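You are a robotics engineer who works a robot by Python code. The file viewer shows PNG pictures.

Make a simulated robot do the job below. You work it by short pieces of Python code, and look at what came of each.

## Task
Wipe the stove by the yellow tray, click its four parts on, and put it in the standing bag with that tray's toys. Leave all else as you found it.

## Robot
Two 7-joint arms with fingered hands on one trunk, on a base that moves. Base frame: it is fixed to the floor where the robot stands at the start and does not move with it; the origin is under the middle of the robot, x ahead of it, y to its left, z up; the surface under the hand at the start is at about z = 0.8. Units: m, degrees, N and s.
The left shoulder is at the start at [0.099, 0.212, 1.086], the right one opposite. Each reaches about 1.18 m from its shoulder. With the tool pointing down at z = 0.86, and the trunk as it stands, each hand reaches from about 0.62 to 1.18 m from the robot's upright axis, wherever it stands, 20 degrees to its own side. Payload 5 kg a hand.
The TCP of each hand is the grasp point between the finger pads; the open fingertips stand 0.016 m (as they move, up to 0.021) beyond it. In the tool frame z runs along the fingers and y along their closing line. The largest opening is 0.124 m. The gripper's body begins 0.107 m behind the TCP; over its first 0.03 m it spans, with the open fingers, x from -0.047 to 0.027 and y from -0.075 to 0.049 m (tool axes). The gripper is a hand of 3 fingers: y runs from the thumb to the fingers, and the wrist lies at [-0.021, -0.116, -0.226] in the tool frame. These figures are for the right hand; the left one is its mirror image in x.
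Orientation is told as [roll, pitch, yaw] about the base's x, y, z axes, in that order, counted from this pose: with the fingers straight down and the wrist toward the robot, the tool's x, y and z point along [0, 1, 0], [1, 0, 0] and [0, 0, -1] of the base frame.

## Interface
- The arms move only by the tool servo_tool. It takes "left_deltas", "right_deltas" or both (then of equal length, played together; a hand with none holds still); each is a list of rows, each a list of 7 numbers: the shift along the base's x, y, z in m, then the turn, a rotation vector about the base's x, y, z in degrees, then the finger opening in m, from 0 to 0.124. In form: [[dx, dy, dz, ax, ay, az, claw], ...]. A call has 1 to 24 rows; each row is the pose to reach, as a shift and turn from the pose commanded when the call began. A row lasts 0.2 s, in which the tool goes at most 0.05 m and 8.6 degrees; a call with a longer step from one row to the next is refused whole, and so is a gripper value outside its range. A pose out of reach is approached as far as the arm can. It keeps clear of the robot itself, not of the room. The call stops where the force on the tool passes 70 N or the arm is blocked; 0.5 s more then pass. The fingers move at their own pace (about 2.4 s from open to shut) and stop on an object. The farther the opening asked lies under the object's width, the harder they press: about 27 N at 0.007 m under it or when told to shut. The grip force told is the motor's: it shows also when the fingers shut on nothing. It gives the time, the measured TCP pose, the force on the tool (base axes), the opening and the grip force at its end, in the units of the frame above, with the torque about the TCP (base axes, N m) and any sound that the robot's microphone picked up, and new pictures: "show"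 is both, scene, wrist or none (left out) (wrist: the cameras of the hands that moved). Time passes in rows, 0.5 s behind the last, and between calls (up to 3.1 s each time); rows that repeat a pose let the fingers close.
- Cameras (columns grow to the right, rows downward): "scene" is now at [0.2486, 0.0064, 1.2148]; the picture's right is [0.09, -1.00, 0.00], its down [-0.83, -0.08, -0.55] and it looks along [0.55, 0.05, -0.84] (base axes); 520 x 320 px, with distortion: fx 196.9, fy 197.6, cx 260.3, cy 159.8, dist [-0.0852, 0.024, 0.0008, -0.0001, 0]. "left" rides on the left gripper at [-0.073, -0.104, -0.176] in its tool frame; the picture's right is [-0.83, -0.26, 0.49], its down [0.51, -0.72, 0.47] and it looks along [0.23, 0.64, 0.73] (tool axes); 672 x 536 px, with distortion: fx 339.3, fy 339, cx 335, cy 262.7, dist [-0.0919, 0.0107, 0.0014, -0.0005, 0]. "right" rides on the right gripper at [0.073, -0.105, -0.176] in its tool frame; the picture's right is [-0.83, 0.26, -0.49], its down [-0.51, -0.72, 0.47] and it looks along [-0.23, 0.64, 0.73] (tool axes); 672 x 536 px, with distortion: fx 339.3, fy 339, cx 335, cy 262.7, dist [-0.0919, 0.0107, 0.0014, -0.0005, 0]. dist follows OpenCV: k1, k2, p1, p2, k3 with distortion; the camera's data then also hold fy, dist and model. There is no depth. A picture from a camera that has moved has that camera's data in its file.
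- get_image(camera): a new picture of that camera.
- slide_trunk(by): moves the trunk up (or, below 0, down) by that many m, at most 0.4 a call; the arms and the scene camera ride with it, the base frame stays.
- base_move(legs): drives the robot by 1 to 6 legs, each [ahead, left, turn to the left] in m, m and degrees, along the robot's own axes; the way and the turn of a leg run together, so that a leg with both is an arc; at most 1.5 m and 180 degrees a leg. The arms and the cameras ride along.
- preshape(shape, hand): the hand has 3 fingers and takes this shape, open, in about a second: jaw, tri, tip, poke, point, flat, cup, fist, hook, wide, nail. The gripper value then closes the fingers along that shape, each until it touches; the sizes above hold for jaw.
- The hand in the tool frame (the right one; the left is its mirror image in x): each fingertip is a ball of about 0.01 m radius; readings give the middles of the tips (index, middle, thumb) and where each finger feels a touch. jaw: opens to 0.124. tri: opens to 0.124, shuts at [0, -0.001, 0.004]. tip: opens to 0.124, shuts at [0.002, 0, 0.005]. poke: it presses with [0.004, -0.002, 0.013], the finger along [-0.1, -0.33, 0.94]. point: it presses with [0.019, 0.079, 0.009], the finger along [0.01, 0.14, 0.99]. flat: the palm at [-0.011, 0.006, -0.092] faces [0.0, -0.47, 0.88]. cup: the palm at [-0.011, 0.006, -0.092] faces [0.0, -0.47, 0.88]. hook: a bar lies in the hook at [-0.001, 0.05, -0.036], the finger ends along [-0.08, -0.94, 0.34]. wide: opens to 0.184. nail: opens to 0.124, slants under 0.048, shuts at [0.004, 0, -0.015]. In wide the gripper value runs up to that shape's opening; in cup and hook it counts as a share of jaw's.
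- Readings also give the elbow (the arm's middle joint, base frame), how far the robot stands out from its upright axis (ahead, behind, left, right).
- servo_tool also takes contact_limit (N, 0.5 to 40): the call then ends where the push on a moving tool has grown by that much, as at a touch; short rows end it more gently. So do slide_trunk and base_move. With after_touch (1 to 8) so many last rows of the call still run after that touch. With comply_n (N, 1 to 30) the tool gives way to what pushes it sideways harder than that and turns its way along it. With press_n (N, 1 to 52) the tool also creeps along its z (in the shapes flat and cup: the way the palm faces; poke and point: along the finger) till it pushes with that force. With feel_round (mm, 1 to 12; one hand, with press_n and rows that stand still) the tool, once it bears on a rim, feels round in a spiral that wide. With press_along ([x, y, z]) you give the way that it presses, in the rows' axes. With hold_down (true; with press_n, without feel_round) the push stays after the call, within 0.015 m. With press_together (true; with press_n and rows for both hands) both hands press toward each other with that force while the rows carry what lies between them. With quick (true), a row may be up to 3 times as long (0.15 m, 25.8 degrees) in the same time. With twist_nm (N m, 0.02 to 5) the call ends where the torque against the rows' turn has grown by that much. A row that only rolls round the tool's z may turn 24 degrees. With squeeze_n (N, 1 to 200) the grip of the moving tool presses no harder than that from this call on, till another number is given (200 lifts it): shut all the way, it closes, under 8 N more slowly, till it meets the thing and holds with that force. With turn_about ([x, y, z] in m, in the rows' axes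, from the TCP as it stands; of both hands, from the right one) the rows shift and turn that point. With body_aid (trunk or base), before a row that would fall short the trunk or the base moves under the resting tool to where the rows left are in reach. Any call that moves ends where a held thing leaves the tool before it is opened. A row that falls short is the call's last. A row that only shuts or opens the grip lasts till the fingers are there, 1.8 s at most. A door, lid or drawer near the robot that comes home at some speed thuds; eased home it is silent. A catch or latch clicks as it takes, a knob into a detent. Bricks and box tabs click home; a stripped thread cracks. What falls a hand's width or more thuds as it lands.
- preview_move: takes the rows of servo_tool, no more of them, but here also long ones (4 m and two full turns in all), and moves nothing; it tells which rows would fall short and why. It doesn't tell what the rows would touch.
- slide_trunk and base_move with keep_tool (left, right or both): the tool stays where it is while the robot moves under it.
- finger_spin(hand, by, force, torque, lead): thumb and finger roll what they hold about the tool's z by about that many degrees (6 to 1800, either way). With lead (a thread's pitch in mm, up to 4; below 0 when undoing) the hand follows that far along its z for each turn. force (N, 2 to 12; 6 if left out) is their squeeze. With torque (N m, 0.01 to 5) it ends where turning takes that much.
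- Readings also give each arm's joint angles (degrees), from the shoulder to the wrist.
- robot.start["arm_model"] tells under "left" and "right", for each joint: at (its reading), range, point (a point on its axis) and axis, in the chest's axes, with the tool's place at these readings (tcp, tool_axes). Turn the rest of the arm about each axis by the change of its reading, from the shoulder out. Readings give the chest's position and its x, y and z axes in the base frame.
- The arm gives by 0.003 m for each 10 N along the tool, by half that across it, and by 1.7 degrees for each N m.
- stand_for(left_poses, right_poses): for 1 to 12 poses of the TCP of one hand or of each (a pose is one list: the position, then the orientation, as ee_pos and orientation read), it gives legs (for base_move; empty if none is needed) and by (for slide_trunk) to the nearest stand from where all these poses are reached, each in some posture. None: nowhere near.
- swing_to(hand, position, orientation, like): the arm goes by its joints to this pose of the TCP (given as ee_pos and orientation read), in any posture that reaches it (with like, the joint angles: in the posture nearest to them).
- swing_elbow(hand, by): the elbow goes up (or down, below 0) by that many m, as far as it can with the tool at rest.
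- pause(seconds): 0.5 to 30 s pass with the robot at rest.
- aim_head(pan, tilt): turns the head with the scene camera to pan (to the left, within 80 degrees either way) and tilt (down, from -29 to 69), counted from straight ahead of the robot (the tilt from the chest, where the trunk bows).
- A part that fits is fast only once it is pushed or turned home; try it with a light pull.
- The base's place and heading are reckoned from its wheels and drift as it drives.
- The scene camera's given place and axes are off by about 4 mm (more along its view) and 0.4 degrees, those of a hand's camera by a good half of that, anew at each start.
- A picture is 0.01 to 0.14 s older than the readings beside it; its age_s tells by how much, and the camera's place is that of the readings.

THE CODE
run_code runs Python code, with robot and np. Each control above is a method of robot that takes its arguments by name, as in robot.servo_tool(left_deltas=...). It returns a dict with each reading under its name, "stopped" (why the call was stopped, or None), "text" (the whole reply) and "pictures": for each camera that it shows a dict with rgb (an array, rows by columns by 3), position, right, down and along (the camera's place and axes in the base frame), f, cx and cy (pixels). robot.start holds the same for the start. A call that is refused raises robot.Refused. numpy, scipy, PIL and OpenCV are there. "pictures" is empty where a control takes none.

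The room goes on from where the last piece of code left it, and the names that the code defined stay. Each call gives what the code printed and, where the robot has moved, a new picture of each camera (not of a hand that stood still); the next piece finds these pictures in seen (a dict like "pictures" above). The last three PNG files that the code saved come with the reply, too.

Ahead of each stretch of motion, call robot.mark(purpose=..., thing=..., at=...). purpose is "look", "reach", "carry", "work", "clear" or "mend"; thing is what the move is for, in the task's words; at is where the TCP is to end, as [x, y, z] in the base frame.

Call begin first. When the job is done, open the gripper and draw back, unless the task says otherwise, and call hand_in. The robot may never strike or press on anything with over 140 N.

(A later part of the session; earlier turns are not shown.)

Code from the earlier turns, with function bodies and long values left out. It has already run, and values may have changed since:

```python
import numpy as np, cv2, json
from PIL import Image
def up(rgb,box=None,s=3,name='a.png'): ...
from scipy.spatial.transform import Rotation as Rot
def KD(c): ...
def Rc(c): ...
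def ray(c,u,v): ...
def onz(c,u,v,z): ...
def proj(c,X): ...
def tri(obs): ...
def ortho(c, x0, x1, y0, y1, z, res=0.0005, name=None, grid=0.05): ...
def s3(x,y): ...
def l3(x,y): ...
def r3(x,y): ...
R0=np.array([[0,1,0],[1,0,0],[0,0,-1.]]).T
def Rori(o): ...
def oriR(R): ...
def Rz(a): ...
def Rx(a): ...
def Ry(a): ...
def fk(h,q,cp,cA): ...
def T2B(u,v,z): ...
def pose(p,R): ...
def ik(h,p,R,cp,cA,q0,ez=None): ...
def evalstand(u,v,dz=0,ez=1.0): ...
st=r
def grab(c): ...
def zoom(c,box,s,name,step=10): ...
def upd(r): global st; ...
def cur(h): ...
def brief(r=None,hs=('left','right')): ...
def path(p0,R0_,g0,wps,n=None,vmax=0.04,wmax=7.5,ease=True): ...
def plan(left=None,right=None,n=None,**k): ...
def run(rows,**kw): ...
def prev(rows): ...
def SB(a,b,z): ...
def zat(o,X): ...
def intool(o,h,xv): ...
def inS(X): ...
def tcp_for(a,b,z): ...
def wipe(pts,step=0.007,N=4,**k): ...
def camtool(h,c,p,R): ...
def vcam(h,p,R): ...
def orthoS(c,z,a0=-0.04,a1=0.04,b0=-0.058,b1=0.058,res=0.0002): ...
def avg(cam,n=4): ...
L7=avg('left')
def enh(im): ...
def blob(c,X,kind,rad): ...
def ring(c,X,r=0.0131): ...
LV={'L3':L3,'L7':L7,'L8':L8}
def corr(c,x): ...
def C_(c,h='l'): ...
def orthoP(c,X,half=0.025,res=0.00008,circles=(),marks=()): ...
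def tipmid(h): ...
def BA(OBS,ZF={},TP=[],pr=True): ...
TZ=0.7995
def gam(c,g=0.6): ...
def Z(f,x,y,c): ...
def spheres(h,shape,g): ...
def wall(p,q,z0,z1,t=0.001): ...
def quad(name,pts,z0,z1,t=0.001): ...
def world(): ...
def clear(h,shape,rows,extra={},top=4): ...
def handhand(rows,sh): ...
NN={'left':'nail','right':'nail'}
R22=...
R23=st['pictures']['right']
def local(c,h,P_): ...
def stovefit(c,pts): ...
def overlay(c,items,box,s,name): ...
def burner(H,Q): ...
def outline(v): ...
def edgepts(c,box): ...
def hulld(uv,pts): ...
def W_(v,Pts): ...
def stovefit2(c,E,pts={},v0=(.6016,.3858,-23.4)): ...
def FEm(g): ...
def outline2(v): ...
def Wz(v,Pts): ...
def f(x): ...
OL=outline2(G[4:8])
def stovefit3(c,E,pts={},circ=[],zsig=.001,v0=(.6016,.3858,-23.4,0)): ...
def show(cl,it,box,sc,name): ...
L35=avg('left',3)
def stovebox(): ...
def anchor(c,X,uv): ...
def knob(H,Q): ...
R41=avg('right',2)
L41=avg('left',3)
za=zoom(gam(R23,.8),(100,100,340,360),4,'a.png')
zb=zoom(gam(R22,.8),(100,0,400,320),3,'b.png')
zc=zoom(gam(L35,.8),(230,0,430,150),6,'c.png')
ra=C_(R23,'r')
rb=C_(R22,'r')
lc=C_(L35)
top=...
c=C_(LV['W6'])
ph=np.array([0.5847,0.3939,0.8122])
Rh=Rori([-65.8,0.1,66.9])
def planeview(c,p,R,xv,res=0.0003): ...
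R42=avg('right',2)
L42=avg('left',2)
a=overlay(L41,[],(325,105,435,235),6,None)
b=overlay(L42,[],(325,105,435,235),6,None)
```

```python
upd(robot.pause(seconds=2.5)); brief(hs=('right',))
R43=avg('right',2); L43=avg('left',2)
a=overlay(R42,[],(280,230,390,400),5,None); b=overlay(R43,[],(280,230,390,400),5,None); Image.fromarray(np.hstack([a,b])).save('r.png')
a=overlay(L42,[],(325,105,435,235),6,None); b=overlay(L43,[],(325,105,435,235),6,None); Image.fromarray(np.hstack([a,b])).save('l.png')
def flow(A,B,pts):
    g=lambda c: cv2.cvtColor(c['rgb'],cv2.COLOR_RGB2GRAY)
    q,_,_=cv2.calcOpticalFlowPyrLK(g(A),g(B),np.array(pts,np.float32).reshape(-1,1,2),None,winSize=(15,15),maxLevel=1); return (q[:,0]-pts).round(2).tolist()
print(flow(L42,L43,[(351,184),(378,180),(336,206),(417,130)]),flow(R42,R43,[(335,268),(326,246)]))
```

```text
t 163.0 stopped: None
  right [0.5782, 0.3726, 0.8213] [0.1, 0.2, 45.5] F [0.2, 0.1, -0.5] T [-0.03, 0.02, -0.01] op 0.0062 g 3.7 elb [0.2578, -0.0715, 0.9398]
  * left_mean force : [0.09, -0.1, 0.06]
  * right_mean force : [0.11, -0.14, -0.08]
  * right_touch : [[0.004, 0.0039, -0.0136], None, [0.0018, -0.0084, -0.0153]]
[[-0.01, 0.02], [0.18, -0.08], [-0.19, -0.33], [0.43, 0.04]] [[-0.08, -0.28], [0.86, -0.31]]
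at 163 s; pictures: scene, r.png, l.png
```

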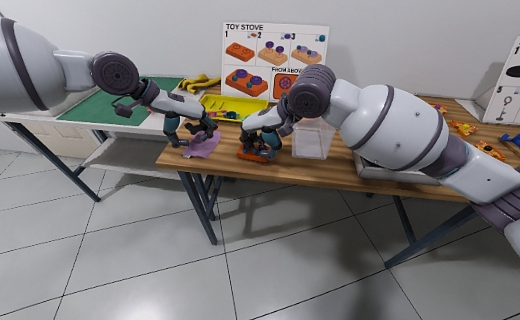

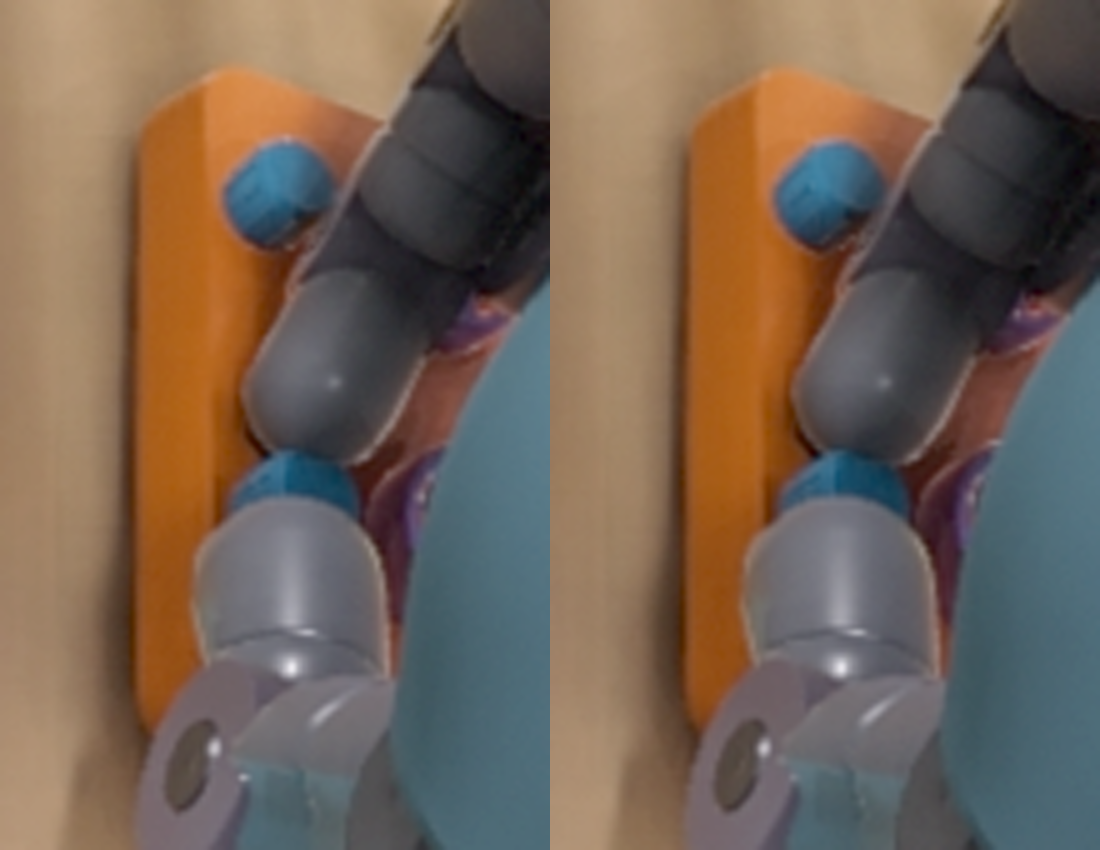

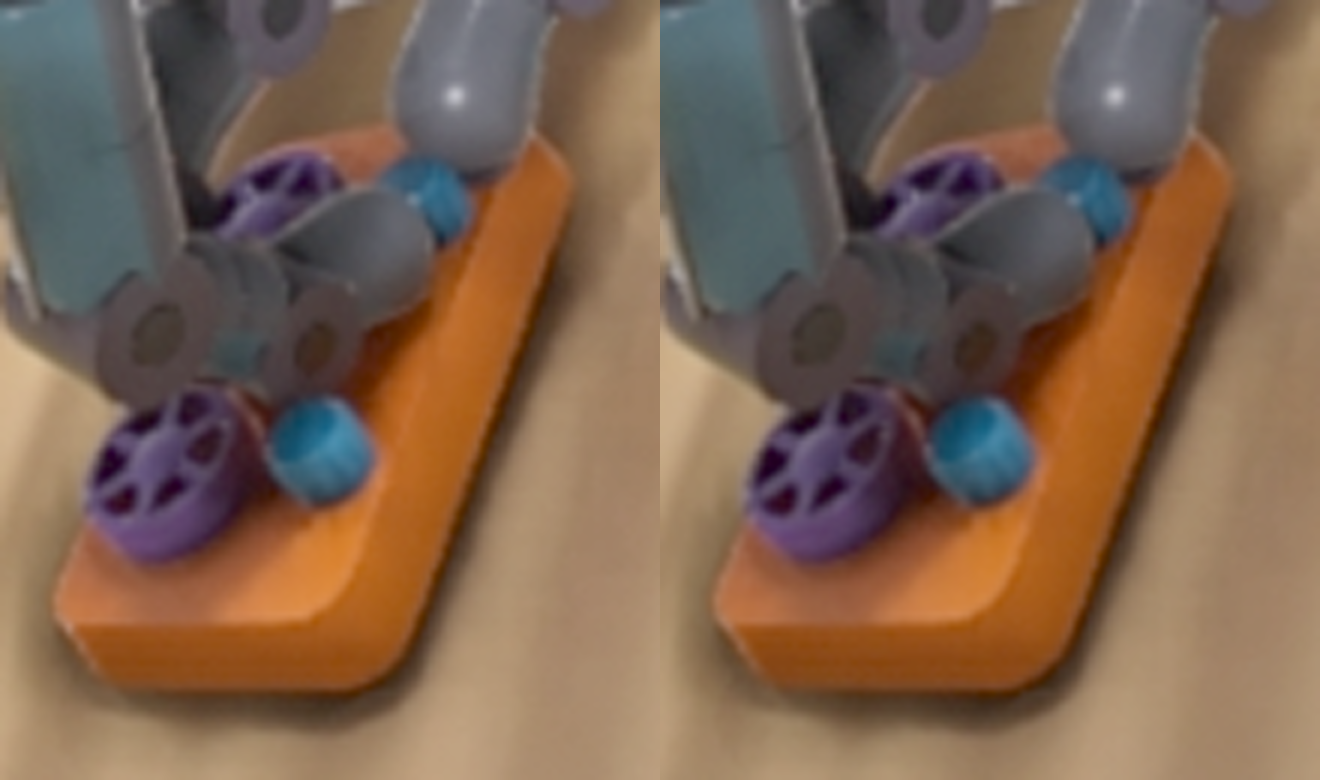

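```python
robot.mark(purpose="carry", thing="stove", at=[0.62,0.205,0.95])
r=run({'right_deltas':[[0,0,z,0,0,0,0.0] for z in(0.003,0.009,0.015,0.015)]},show='wrist'); brief(hs=('right',))
R44=avg('right',2); L44=avg('left',2); PR44=cur('right')
a=overlay(R43,[],(280,230,390,400),5,None); b=overlay(R44,[],(280,230,390,400),5,None); Image.fromarray(np.hstack([a,b])).save('r.png')
a=overlay(L43,[],(325,95,435,235),6,None); b=overlay(L44,[],(325,95,435,235),6,None); Image.fromarray(np.hstack([a,b])).save('l.png')
print(flow(R43,R44,[(335,268),(326,246)]))
```

```text
t 164.0 stopped: None
  right [0.5778, 0.3717, 0.8361] [0.1, 0.2, 45.5] F [-0.1, -0.6, -0.1] T [-0.01, -0.01, -0.02] op 0.0054 g 4.1 elb [0.2624, -0.0691, 0.9456]
  * right_touch : [[0.0036, 0.0036, -0.0134], None, [0.0023, -0.0087, -0.0139]]
  * right joints allow a turn about the tool's z of : [180.0, -190.0]
[[-0.25, -0.22], [-2.98, 3.6]]
at 164 s; pictures: scene, right, r.png, l.png
```

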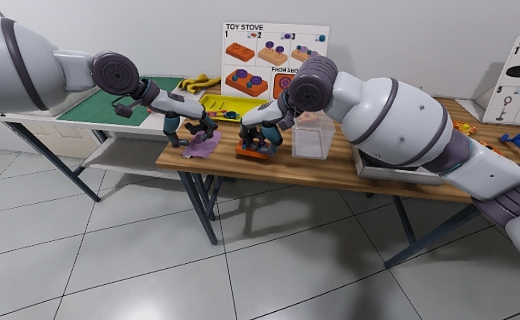

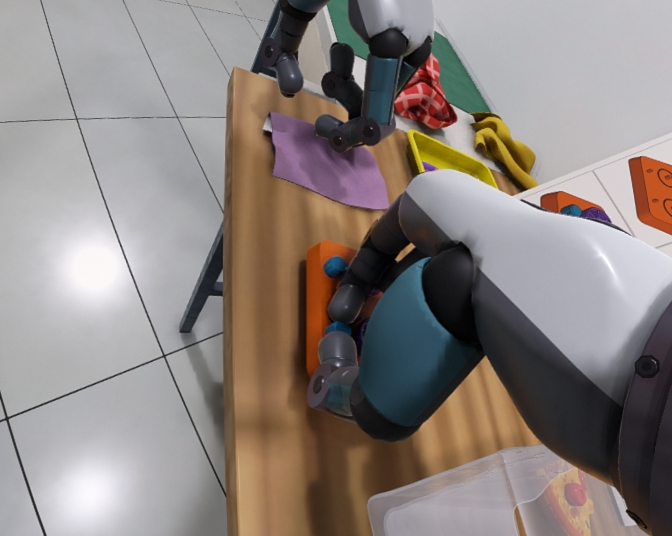

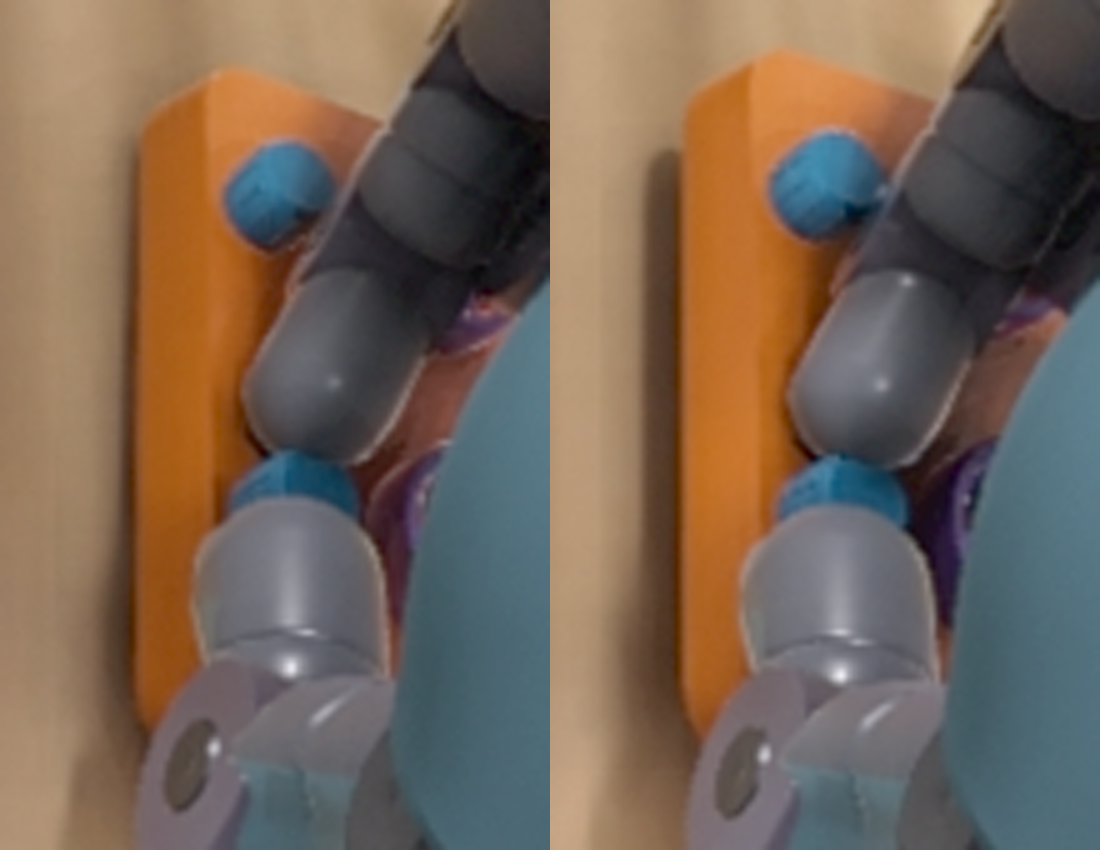

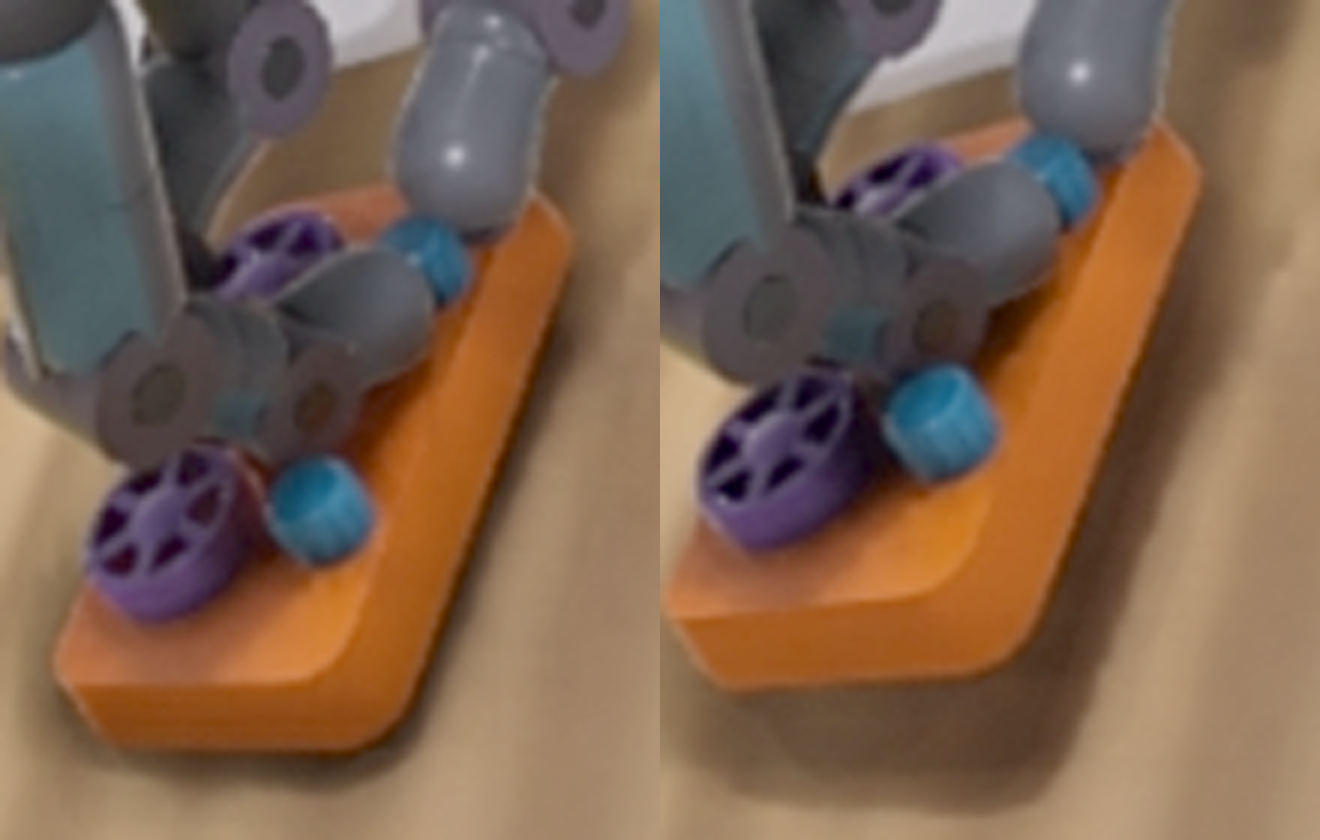

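```python
BAG=[(0.5697,0.2722),(0.5447,0.1725),(0.6905,0.1325),(0.7158,0.2325)]
BC=np.array([0.6302,0.2024,0]); BY=-15.3
def spheres(h,shape,g):
    s=1 if h=='right' else -1; y=g/2+0.0105
    k=float(np.clip((0.07-g)/0.022,0,1)) if shape=='nail' else 0
    z=0.004-0.019*k; f_=1-g/0.124
    ipy=y+0.003+0.024*k+0.014*(1-k)*f_
    S_=[((0.003*k,-y,z),.012,'ttip'),((0,-ipy,-0.022-0.007*k),.014,'tIP'),((0,-(0.046+0.22*(ipy-0.035)),-0.066),.017,'tMCP'),((0,-0.043,-0.10),.02,'tbase')]
    def finger(x,xm,n):
        dy=y+0.019*k+0.014*(1-k)*f_
        return [((x,y,z),.0115,n+'tip'),((x,dy,-0.015-0.010*k),.0125,n+'DIP'),(((x+xm)/2,min(0.06,dy+0.022*f_),-0.044),.0135,n+'PIP'),((xm,0.036,-0.097),.015,n+'MCP')]
    S_+=finger(0.008 if shape=='jaw' else 0.003,0.016,'i')
    if shape=='jaw': S_+=finger(-0.016,-0.023,'m')
    else: S_+=[((-0.016,0.033,-0.033),.0145,'mPIP'),((-0.014,-0.003,-0.045),.013,'mDIP'),((-0.023,0.036,-0.097),.015,'mMCP')]
    S_+=[((0.008,0.0,-0.122),.02,'palm'),((-0.026,0.0,-0.122),.021,'palm'),((0.005,-0.04,-0.143),.024,'palm2'),((-0.028,-0.04,-0.143),.024,'palm2'),((-0.012,-0.075,-0.165),.04,'heel'),((-0.02,-0.09,-0.195),.046,'cuff'),((-0.021,-0.116,-0.226),.062,'wrist'),((0.073,-0.105,-0.176),.022,'cam')]
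    return [(np.array(c)*[s,1,1],r_,n) for c,r_,n in S_]
def bagclear(p,R,SP):
    best=(9,'')
    for c,r_,n in SP:
        X=p+R@c; q=Rz(-BY)@(X-BC); dl=min(0.0745-abs(q[0]),0.05-abs(q[1])); up_=X[2]-0.911
        d=(dl if up_<0 else np.hypot(dl,up_))-r_
        if d<best[0]: best=(d,n)
    return best
bt=np.array([0.342,0.94,0]); at=np.array([-0.94,0.342,0])
STV=[(np.array([0.0034,-0.0027,0.003])+at*(0.019+a)+bt*(0.023+b),0.0085,'stove') for a in(-.021,.021) for b in(-.04,.04)]
SP=spheres('right','nail',0.018)+STV
from scipy.optimize import minimize
def obj(v): return -min(bagclear(BC+Rz(BY)@np.array([v[0],v[1],0])+[0,0,z],Rz(BY+v[2]*1000)@R0,SP)[0] for z in(0.812,0.84,0.87))
s=min([minimize(obj,[u,0.005,w],method='Nelder-Mead',options=dict(xatol=1e-4,fatol=1e-5,initial_simplex=np.array([u,.005,w])+np.vstack([np.zeros(3),np.eye(3)*.004]))) for u in(-.01,0) for w in(-.02,-.01,0.001)],key=lambda s:s.fun); print(s.x,-s.fun)
vb=s.x; pb=BC+Rz(BY)@np.array([vb[0],vb[1],0]); Rbag=Rz(BY+vb[2]*1000)@R0; print(pb,oriR(Rbag),bagclear(pb+[0,0,.812],Rbag,SP))
pR,RR=cur('right')
rows=plan(right=[(np.array([0.58,0.368,0.90]),Rz(35)@R0,0.0),(np.array([0.588,0.335,0.952]),Rz(15)@R0,0.0),(np.array([0.605,0.26,0.96]),Rz(-12)@R0,0.0),(pb+[0,0,0.95],Rbag,0.0)],vmax=0.016,wmax=4.5)
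prev(rows); handhand(rows,NN)
p0,Ra=cur('right'); print([round(bagclear(p0+np.array(w[:3]),Rot.from_rotvec(w[3:6],degrees=True).as_matrix()@Ra,SP)[0],3) for w in rows['right_deltas'][6:]])
```

```text
[-0.004   0.0071 -0.0203] 0.007980836075314496
[0.6282 0.2103 0.    ] [  0.       0.     -35.6487] (np.float64(0.007980836075314496), 'tMCP')
22 rows: every row is in reach
right fingertips at the last pose, as now bent (base frame): [[0.641, 0.21, 0.964], [0.618, 0.203, 1.017], [0.616, 0.224, 0.966]]
hand-hand (0.0574, 'iPIP', 'iPIP', 0)
[np.float64(0.046), np.float64(0.043), np.float64(0.041), np.float64(0.037), np.float64(0.035), np.float64(0.035), np.float64(0.038), np.float64(0.038), np.float64(0.037), np.float64(0.038), np.float64(0.038), np.float64(0.035), np.float64(0.035), np.float64(0.036), np.float64(0.033), np.float64(0.031)]
at 164 s; pictures: scene
```

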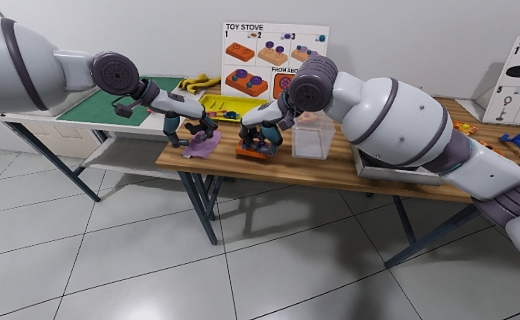

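```python
robot.mark(purpose="carry", thing="stove", at=[float(pb[0]),float(pb[1]),0.95])
r=run(rows,show='both'); brief(hs=('right',))
R45=st['pictures']['right']; L45=grab('left'); PR45=cur('right')
def drawbag(c,box,sc,name,extra=[]):
    im=overlay(c,[],box,sc,None)
    for z,col in((TZ,(0,255,255)),(0.9105,(255,255,0))):
        Q=np.vstack([np.linspace(np.r_[BAG[i],z],np.r_[BAG[(i+1)%4],z],12) for i in range(4)])
        cv2.polylines(im,[np.round((proj(c,Q)-box[:2]+.5)*sc).astype(np.int32)],True,col,1,cv2.LINE_AA)
    for Q in extra: cv2.polylines(im,[np.round((proj(c,Q)-box[:2]+.5)*sc).astype(np.int32)],True,(0,255,0),1,cv2.LINE_AA)
    Image.fromarray(im).save(name)
p,R=PR45
so=[p+(R@(np.array([0.0034,-0.0027,-0.0043])+np.outer(OL[k*40:k*40+40,0]+.019,at)+np.outer(OL[k*40:k*40+40,1]+.023,bt)-np.outer(OL[k*40:k*40+40,2],[0,0,1])).T).T for k in(0,1)]
drawbag(C_(R45,'r'),(150,170,450,500),3,'r.png',so)
drawbag(C_(st['pictures']['scene']) if False else st['pictures']['scene'],(270,50,360,180),8,'s.png',so)
```

```text
t 168.9 stopped: None
  right [0.6282, 0.2097, 0.9507] [0.1, 0.0, -35.7] F [-0.9, -0.1, -0.3] T [0.01, -0.02, 0.0] op 0.0054 g 4.1 elb [0.2769, -0.0895, 1.0662]
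  * right_touch : [[0.0028, 0.0043, -0.0144], None, [0.0031, -0.0094, -0.0141]]
  * right joints allow a turn about the tool's z of : [110.0, -240.0]
at 169 s; pictures: scene, right, r.png, s.png
```

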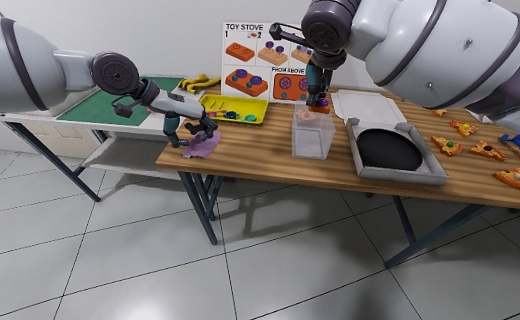

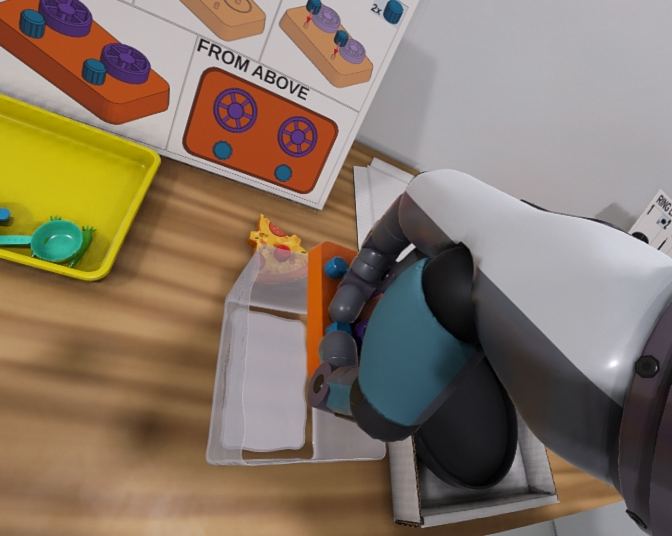

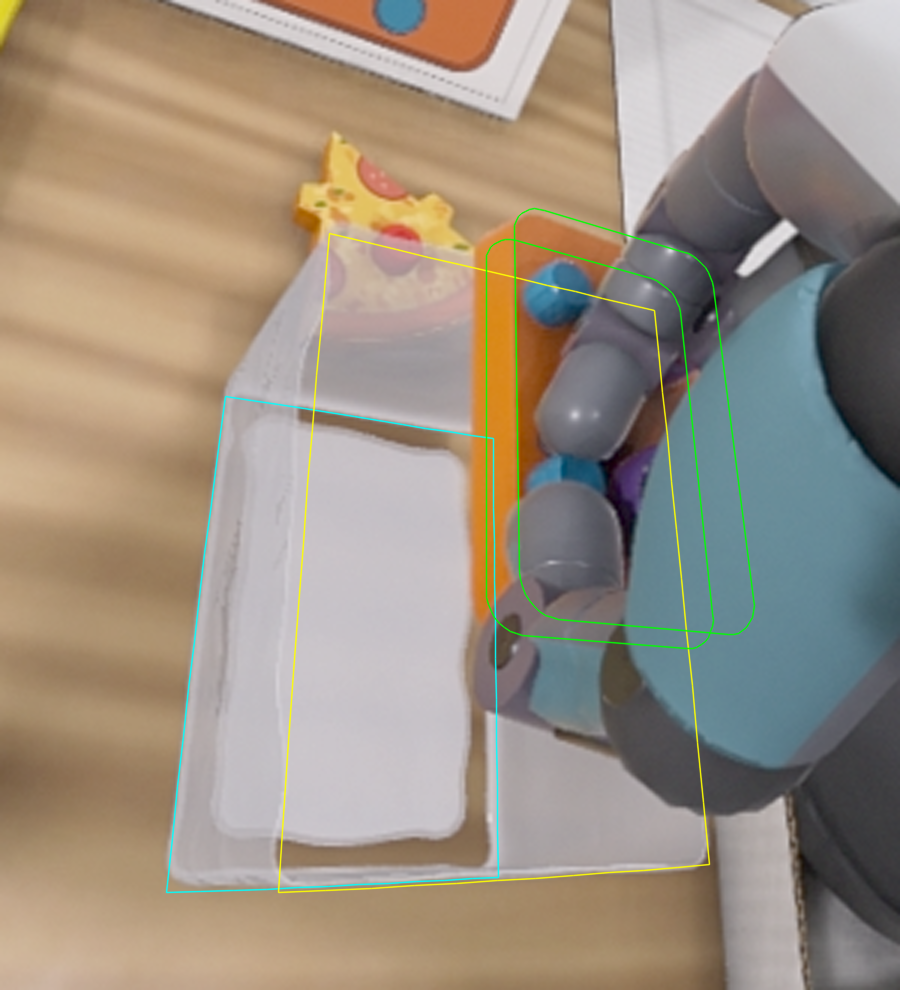

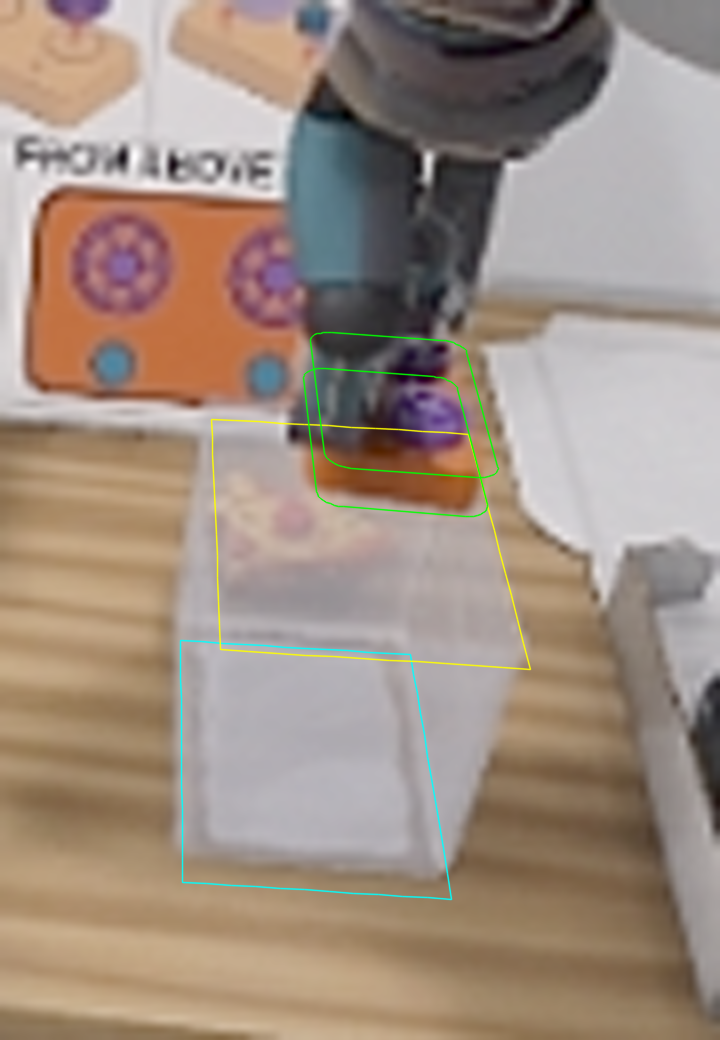

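```python
import inspect
brief()
print(cur('right'))
print(list(st.keys()))
print(pb, oriR(Rbag))
```

```text
t 168.9 stopped: None
  left [0.6251, 0.5543, 0.8496] [0.2, 0.0, -72.1] F [-0.6, -0.6, -0.6] T [0.0, 0.01, 0.03] op 0.0303 g 0.0 elb [0.3812, 1.0291, 1.2024]
  right [0.6282, 0.2097, 0.9507] [0.1, 0.0, -35.7] F [-0.9, -0.1, -0.3] T [0.01, -0.02, 0.0] op 0.0054 g 4.1 elb [0.2769, -0.0895, 1.0662]
  * right_touch : [[0.0028, 0.0043, -0.0144], None, [0.0031, -0.0094, -0.0141]]
  * right joints allow a turn about the tool's z of : [110.0, -240.0]
(array([0.6282, 0.2097, 0.9507]), array([[ 0.5835,  0.8121,  0.001 ],
       [ 0.8121, -0.5835,  0.0014],
       [ 0.0017,  0.    , -1.    ]]))
['stopped', 'text', 'time_s', 'left_ee_pos', 'left_orientation', 'left_contact_force', 'left_wrist_torque', 'left_opening', 'left_grasp_force', 'left_shape', 'left_fingertips', 'left_joint angles', 'left_elbow', 'right_ee_pos', 'right_orientation', 'right_contact_force', 'right_wrist_torque', 'right_opening', 'right_grasp_force', 'right_shape', 'right_fingertips', 'right_touch', 'right_joint angles', 'right_elbow', "right joints allow a turn about the tool's z of", 'trunk travel left (down, up)', 'robot x, y, heading', 'stands out', 'chest position', 'chest axes', 'head pan, tilt', 'pictures']
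[0.6282 0.2103 0.    ] [  0.       0.     -35.6487]
at 169 s; pictures: none, as the robot has not moved
```

```python
from PIL import Image
cs=grab('scene'); cr=grab('right')
Image.fromarray(cs['rgb']).resize((1040,640),Image.LANCZOS).save('s.png')
Image.fromarray(cr['rgb']).resize((1008,804),Image.LANCZOS).save('r.png')
p,R=cur('right')
for z in [0.95,0.92,0.90,0.87,0.84,0.812]:
    print(z, bagclear(np.array([p[0],p[1],z]),R,SP))
```

```text
0.95 (np.float64(0.031214220938615027), 'stove')
0.92 (np.float64(0.009231606240860068), 'stove')
0.9 (np.float64(0.008168706318962993), 'stove')
0.87 (np.float64(0.008070385939382528), 'iPIP')
0.84 (np.float64(0.00785842211524161), 'iPIP')
0.812 (np.float64(0.007248797537051155), 'mMCP')
at 169 s; pictures: s.png, r.png
```

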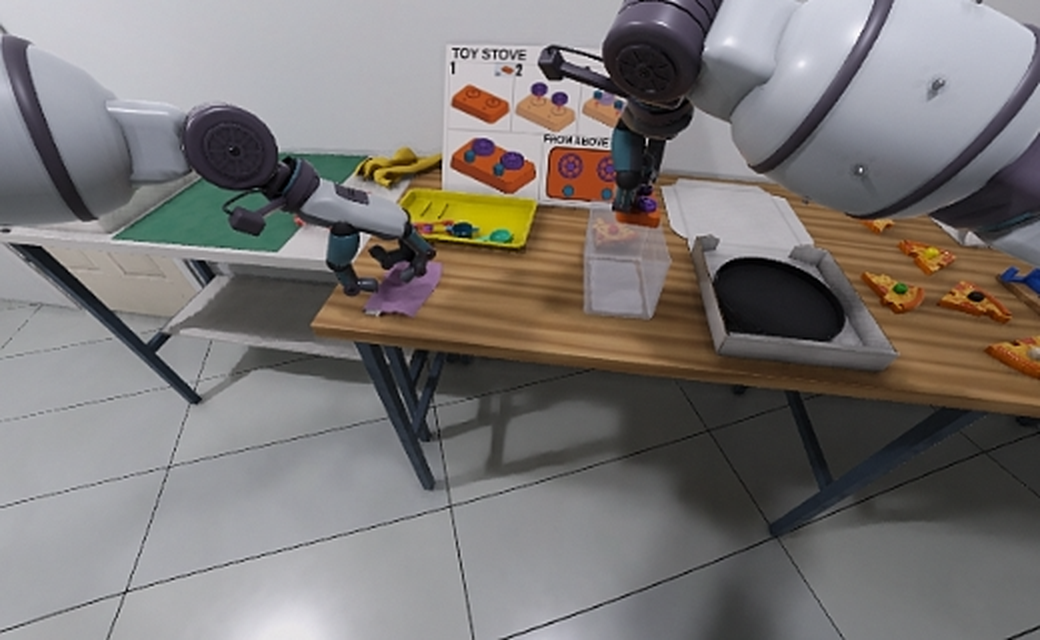

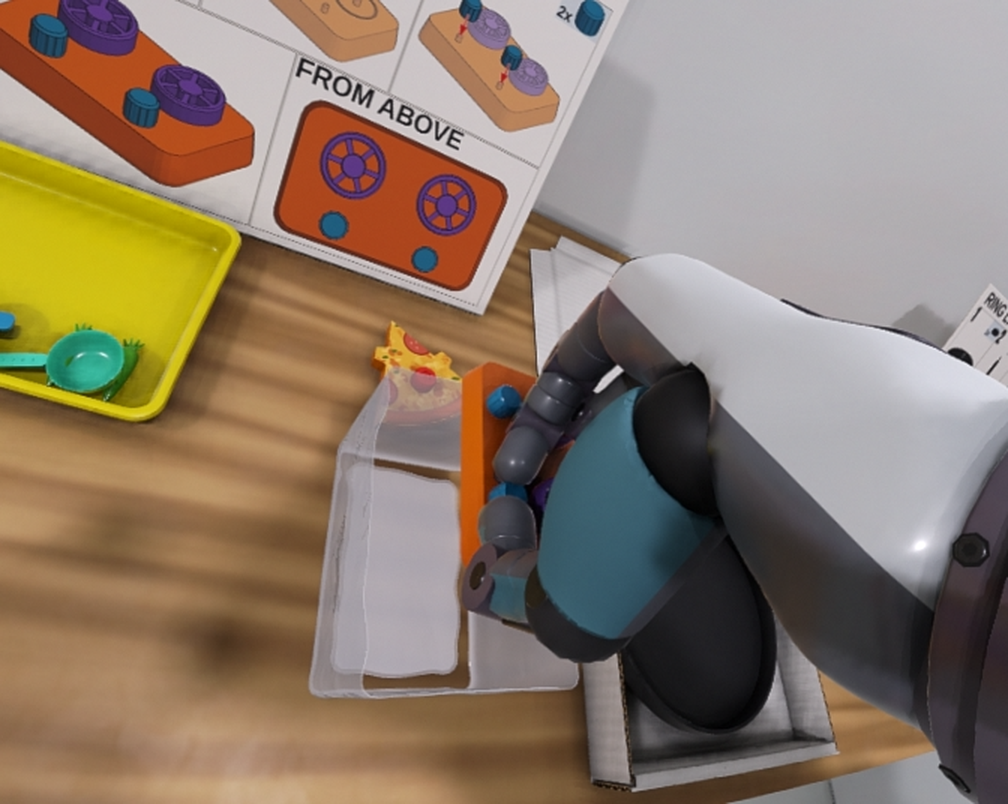

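```python
robot.mark(purpose="carry",thing="stove into the standing bag",at=[0.6285,0.2108,0.812])
p,R=cur('right')
rows=plan(right=[(np.array([0.6285,0.2108,0.880]),Rbag,0.0)],n=10)
r=run(rows,contact_limit=2.5)
brief(hs=('right',))
cr=avg('right',3); cs=avg('scene',3)
zoom(cr,(150,150,500,500),3,'r.png',step=50)
zoom(cs,(260,70,380,180),8,'s.png',step=20)
```

```text
t 172.2 stopped: None
  right [0.6289, 0.2117, 0.88] [-0.2, -0.1, -35.6] F [-0.6, 0.1, 0.8] T [-0.01, 0.03, -0.02] op 0.0054 g 4.1 elb [0.2658, -0.092, 1.03]
  * right_touch : [[0.0026, 0.0037, -0.0144], None, [0.0022, -0.0087, -0.0138]]
  * right joints allow a turn about the tool's z of : [90.0, -250.0]
at 172 s; pictures: scene, right, r.png, s.png
```

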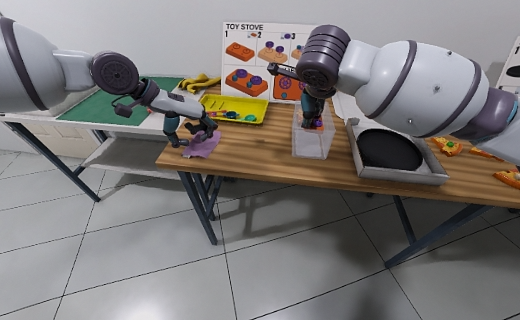

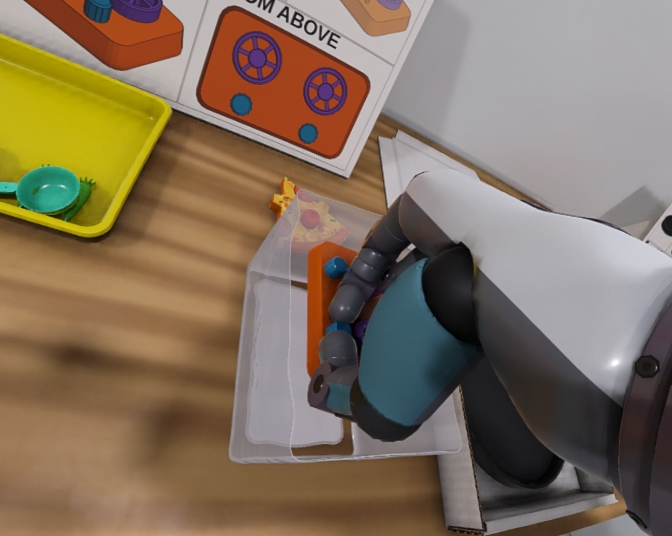

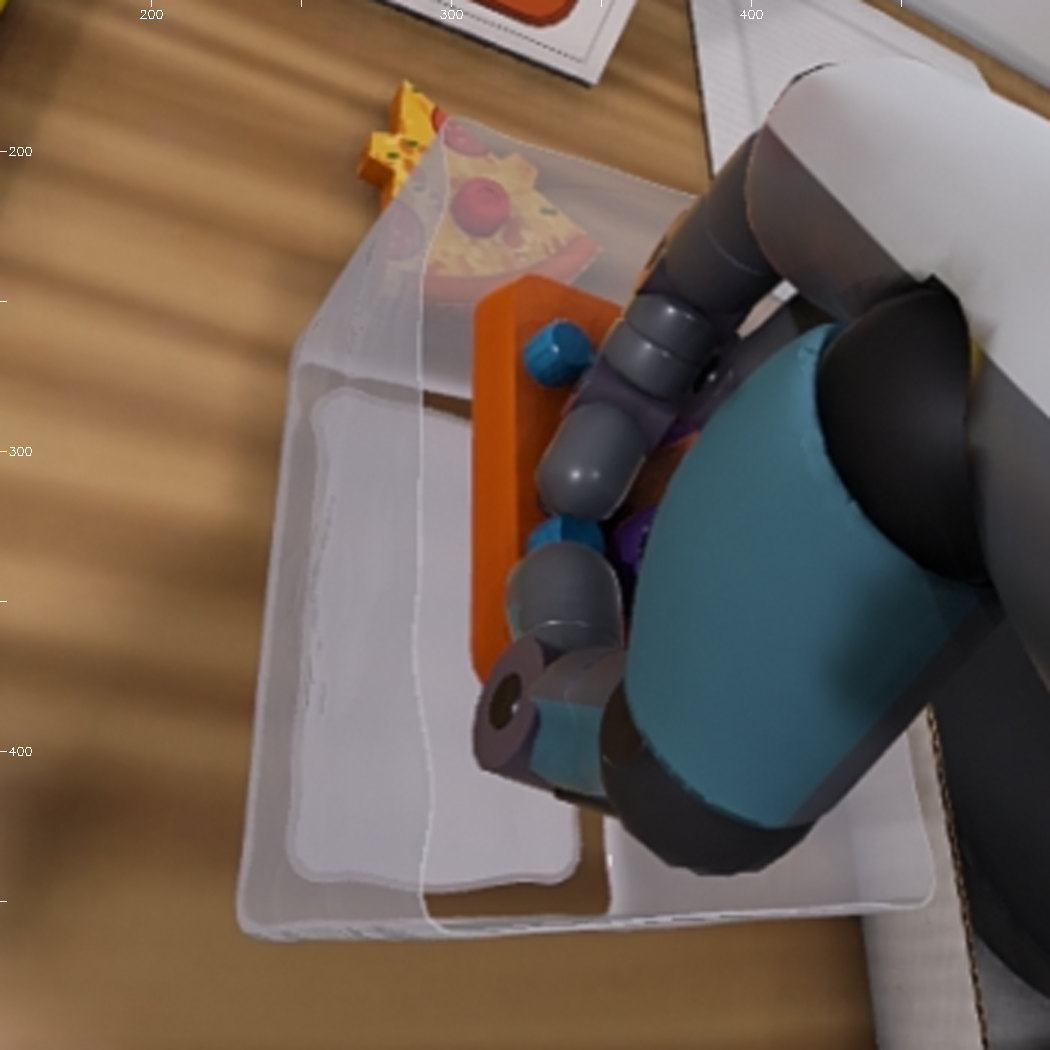

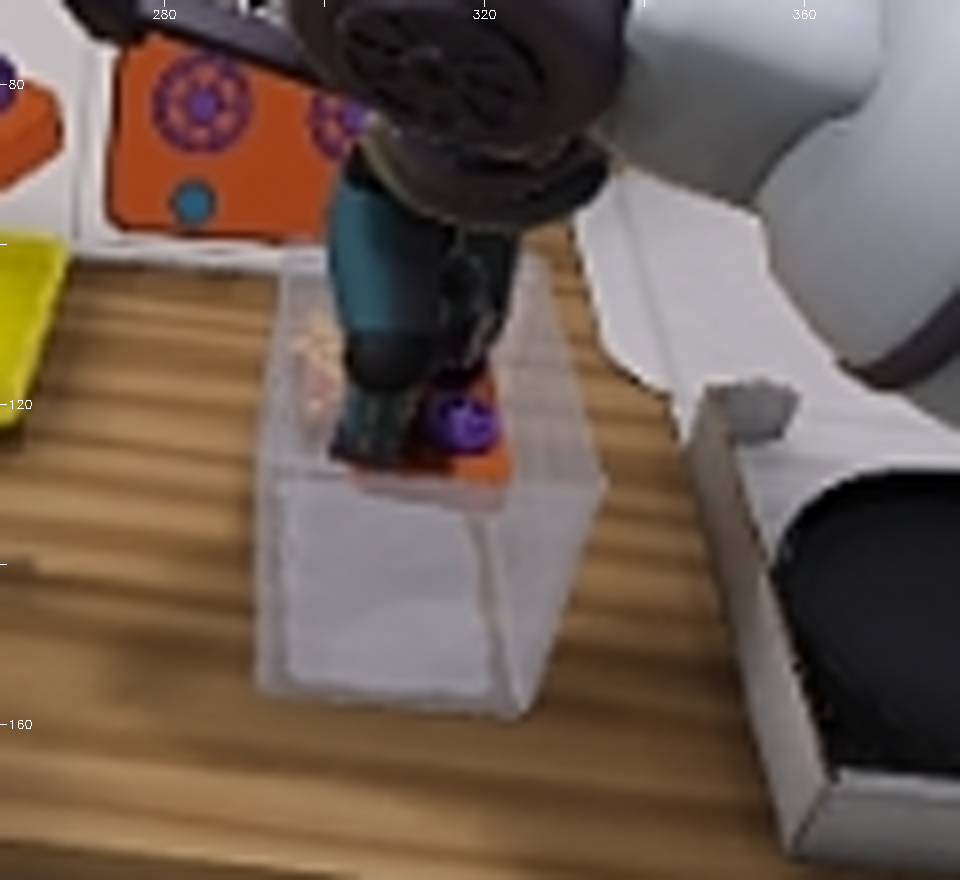

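```python
rows=plan(right=[(np.array([0.6285,0.2108,0.809]),Rbag,0.0)],n=14)
r=run(rows,contact_limit=2.5)
brief(hs=('right',))
cr=avg('right',3); cs=avg('scene',3)
zoom(cr,(150,150,500,500),3,'r.png',step=50)
zoom(cs,(260,70,380,180),8,'s.png',step=20)
```

```text
t 176.0 stopped: stopped in row 14 (right hand): the force on the tool changed by as much as was asked; the commanded pose now lies on the row's line, as far along as the tool got
  right [0.6281, 0.2116, 0.8122] [-0.1, -0.2, -35.6] F [-0.1, -1.2, 1.4] T [-0.01, -0.04, 0.02] op 0.0054 g 5.4 elb [0.2579, -0.0933, 0.9974]
  * right_touch : [[0.0036, 0.004, -0.0113], None, [0.002, -0.0091, -0.0153]]
  * right joints allow a turn about the tool's z of : [80.0, -250.0]
  * stopped in row 14 (right hand) : the force on the tool changed by as much as was asked; the commanded pose now lies on the row's line, as far along as the tool got
at 176 s; pictures: scene, right, r.png, s.png
```

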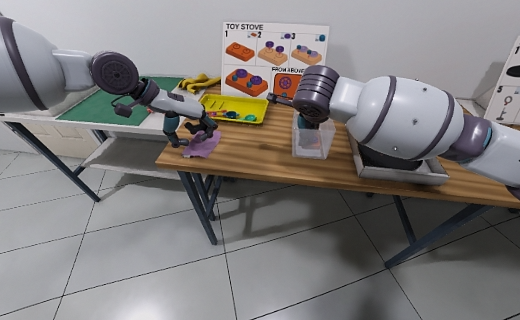

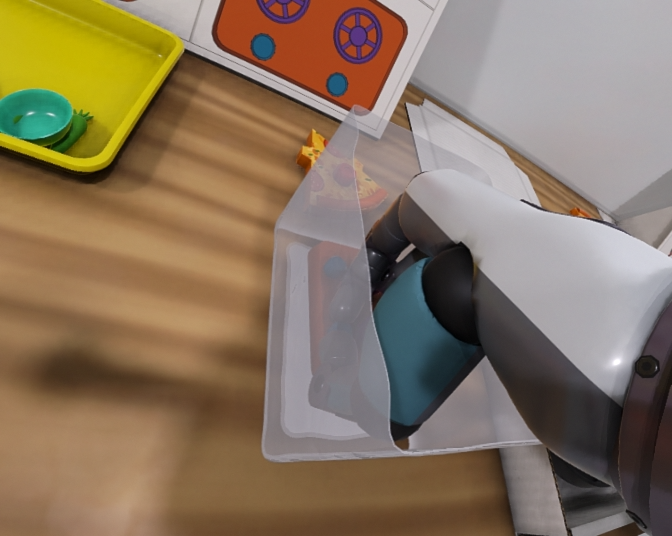

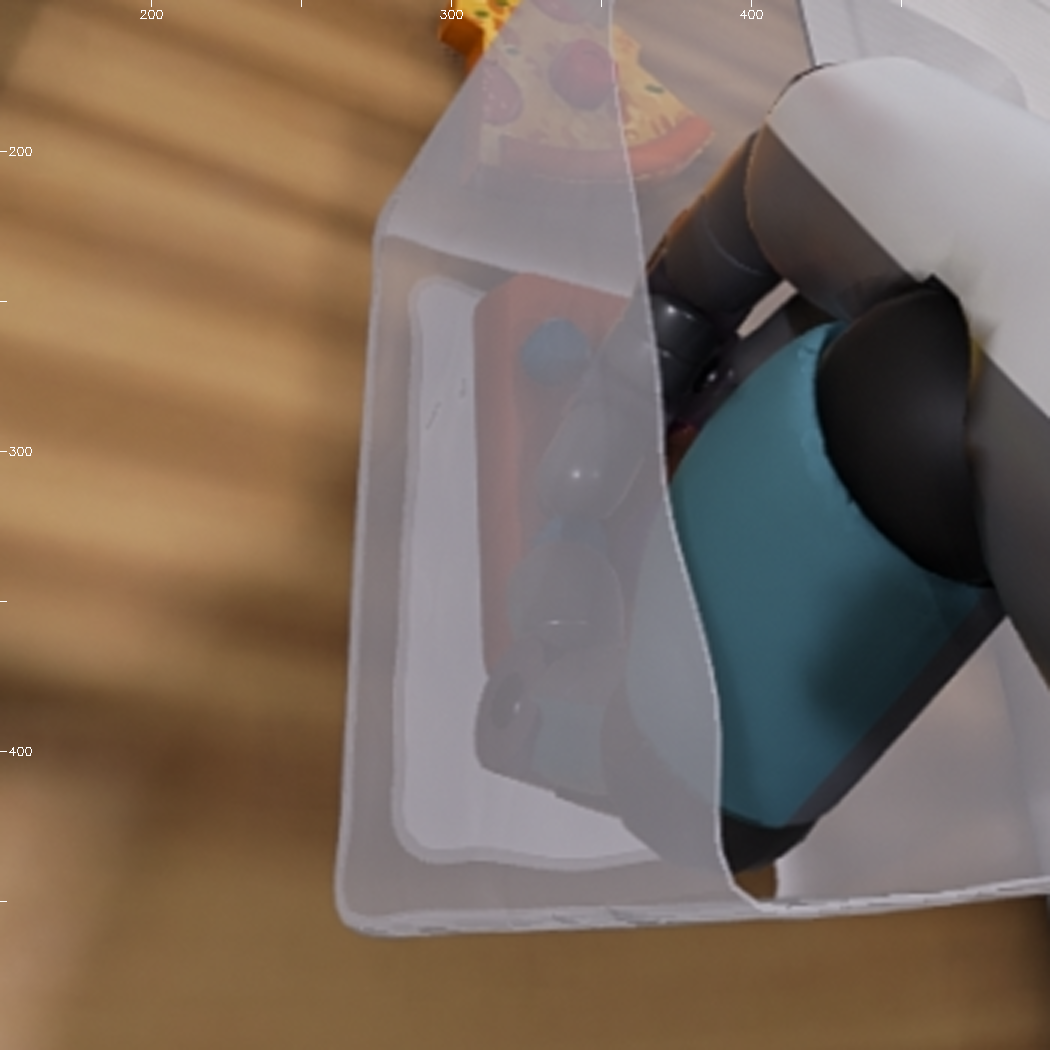

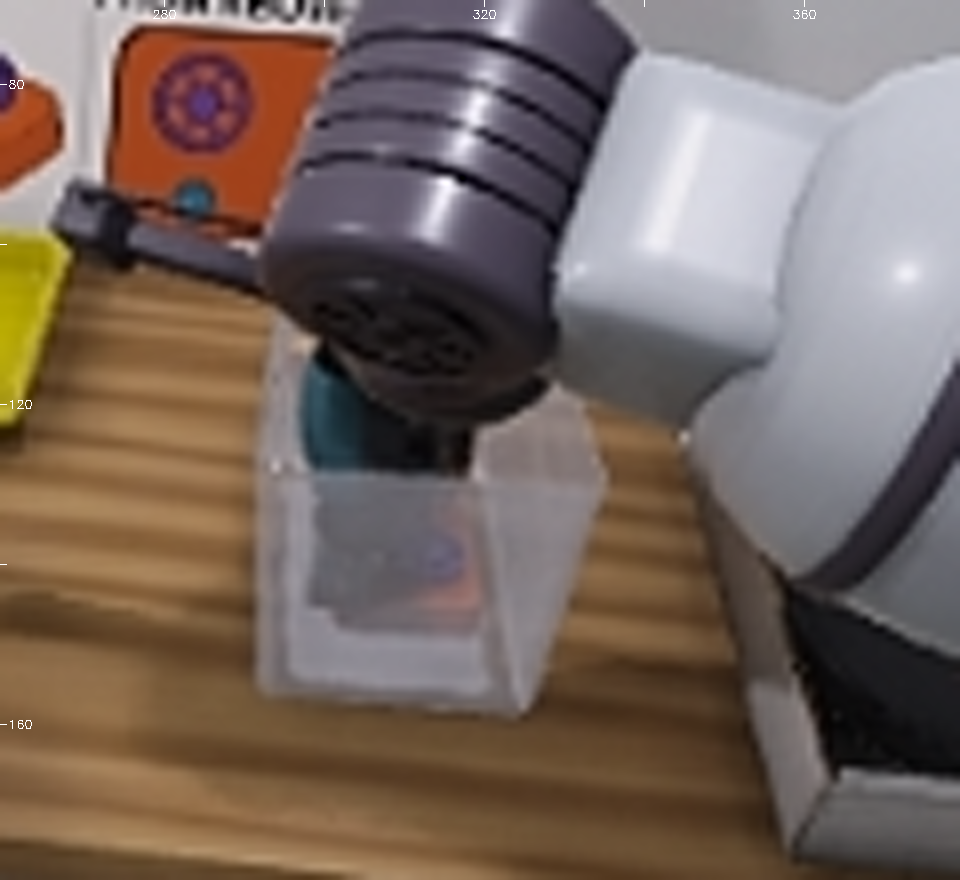

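```python
robot.mark(purpose="clear",thing="stove in the standing bag",at=[0.6285,0.2108,0.955])
p,R=cur('right')
rows={'right_deltas':[[0,0,0,0,0,0,0.019]]*2+[[0,0,z,0,0,0,0.019] for z in [0.003,0.009,0.018,0.032,0.05,0.072,0.095,0.116,0.132,0.142]]}
r=run(rows)
brief(hs=('right',))
cr=avg('right',3); cs=avg('scene',3)
zoom(cr,(150,150,500,500),3,'r.png',step=50)
zoom(cs,(260,70,380,180),8,'s.png',step=20)
```

```text
t 179.9 stopped: None
  right [0.629, 0.2107, 0.9532] [-0.1, -0.1, -35.6] F [0.5, 0.7, 0.2] T [0.01, 0.02, -0.02] op 0.0199 g 0.1 elb [0.2782, -0.0884, 1.0646]
  * right joints allow a turn about the tool's z of : [110.0, -240.0]
at 180 s; pictures: scene, right, r.png, s.png
```

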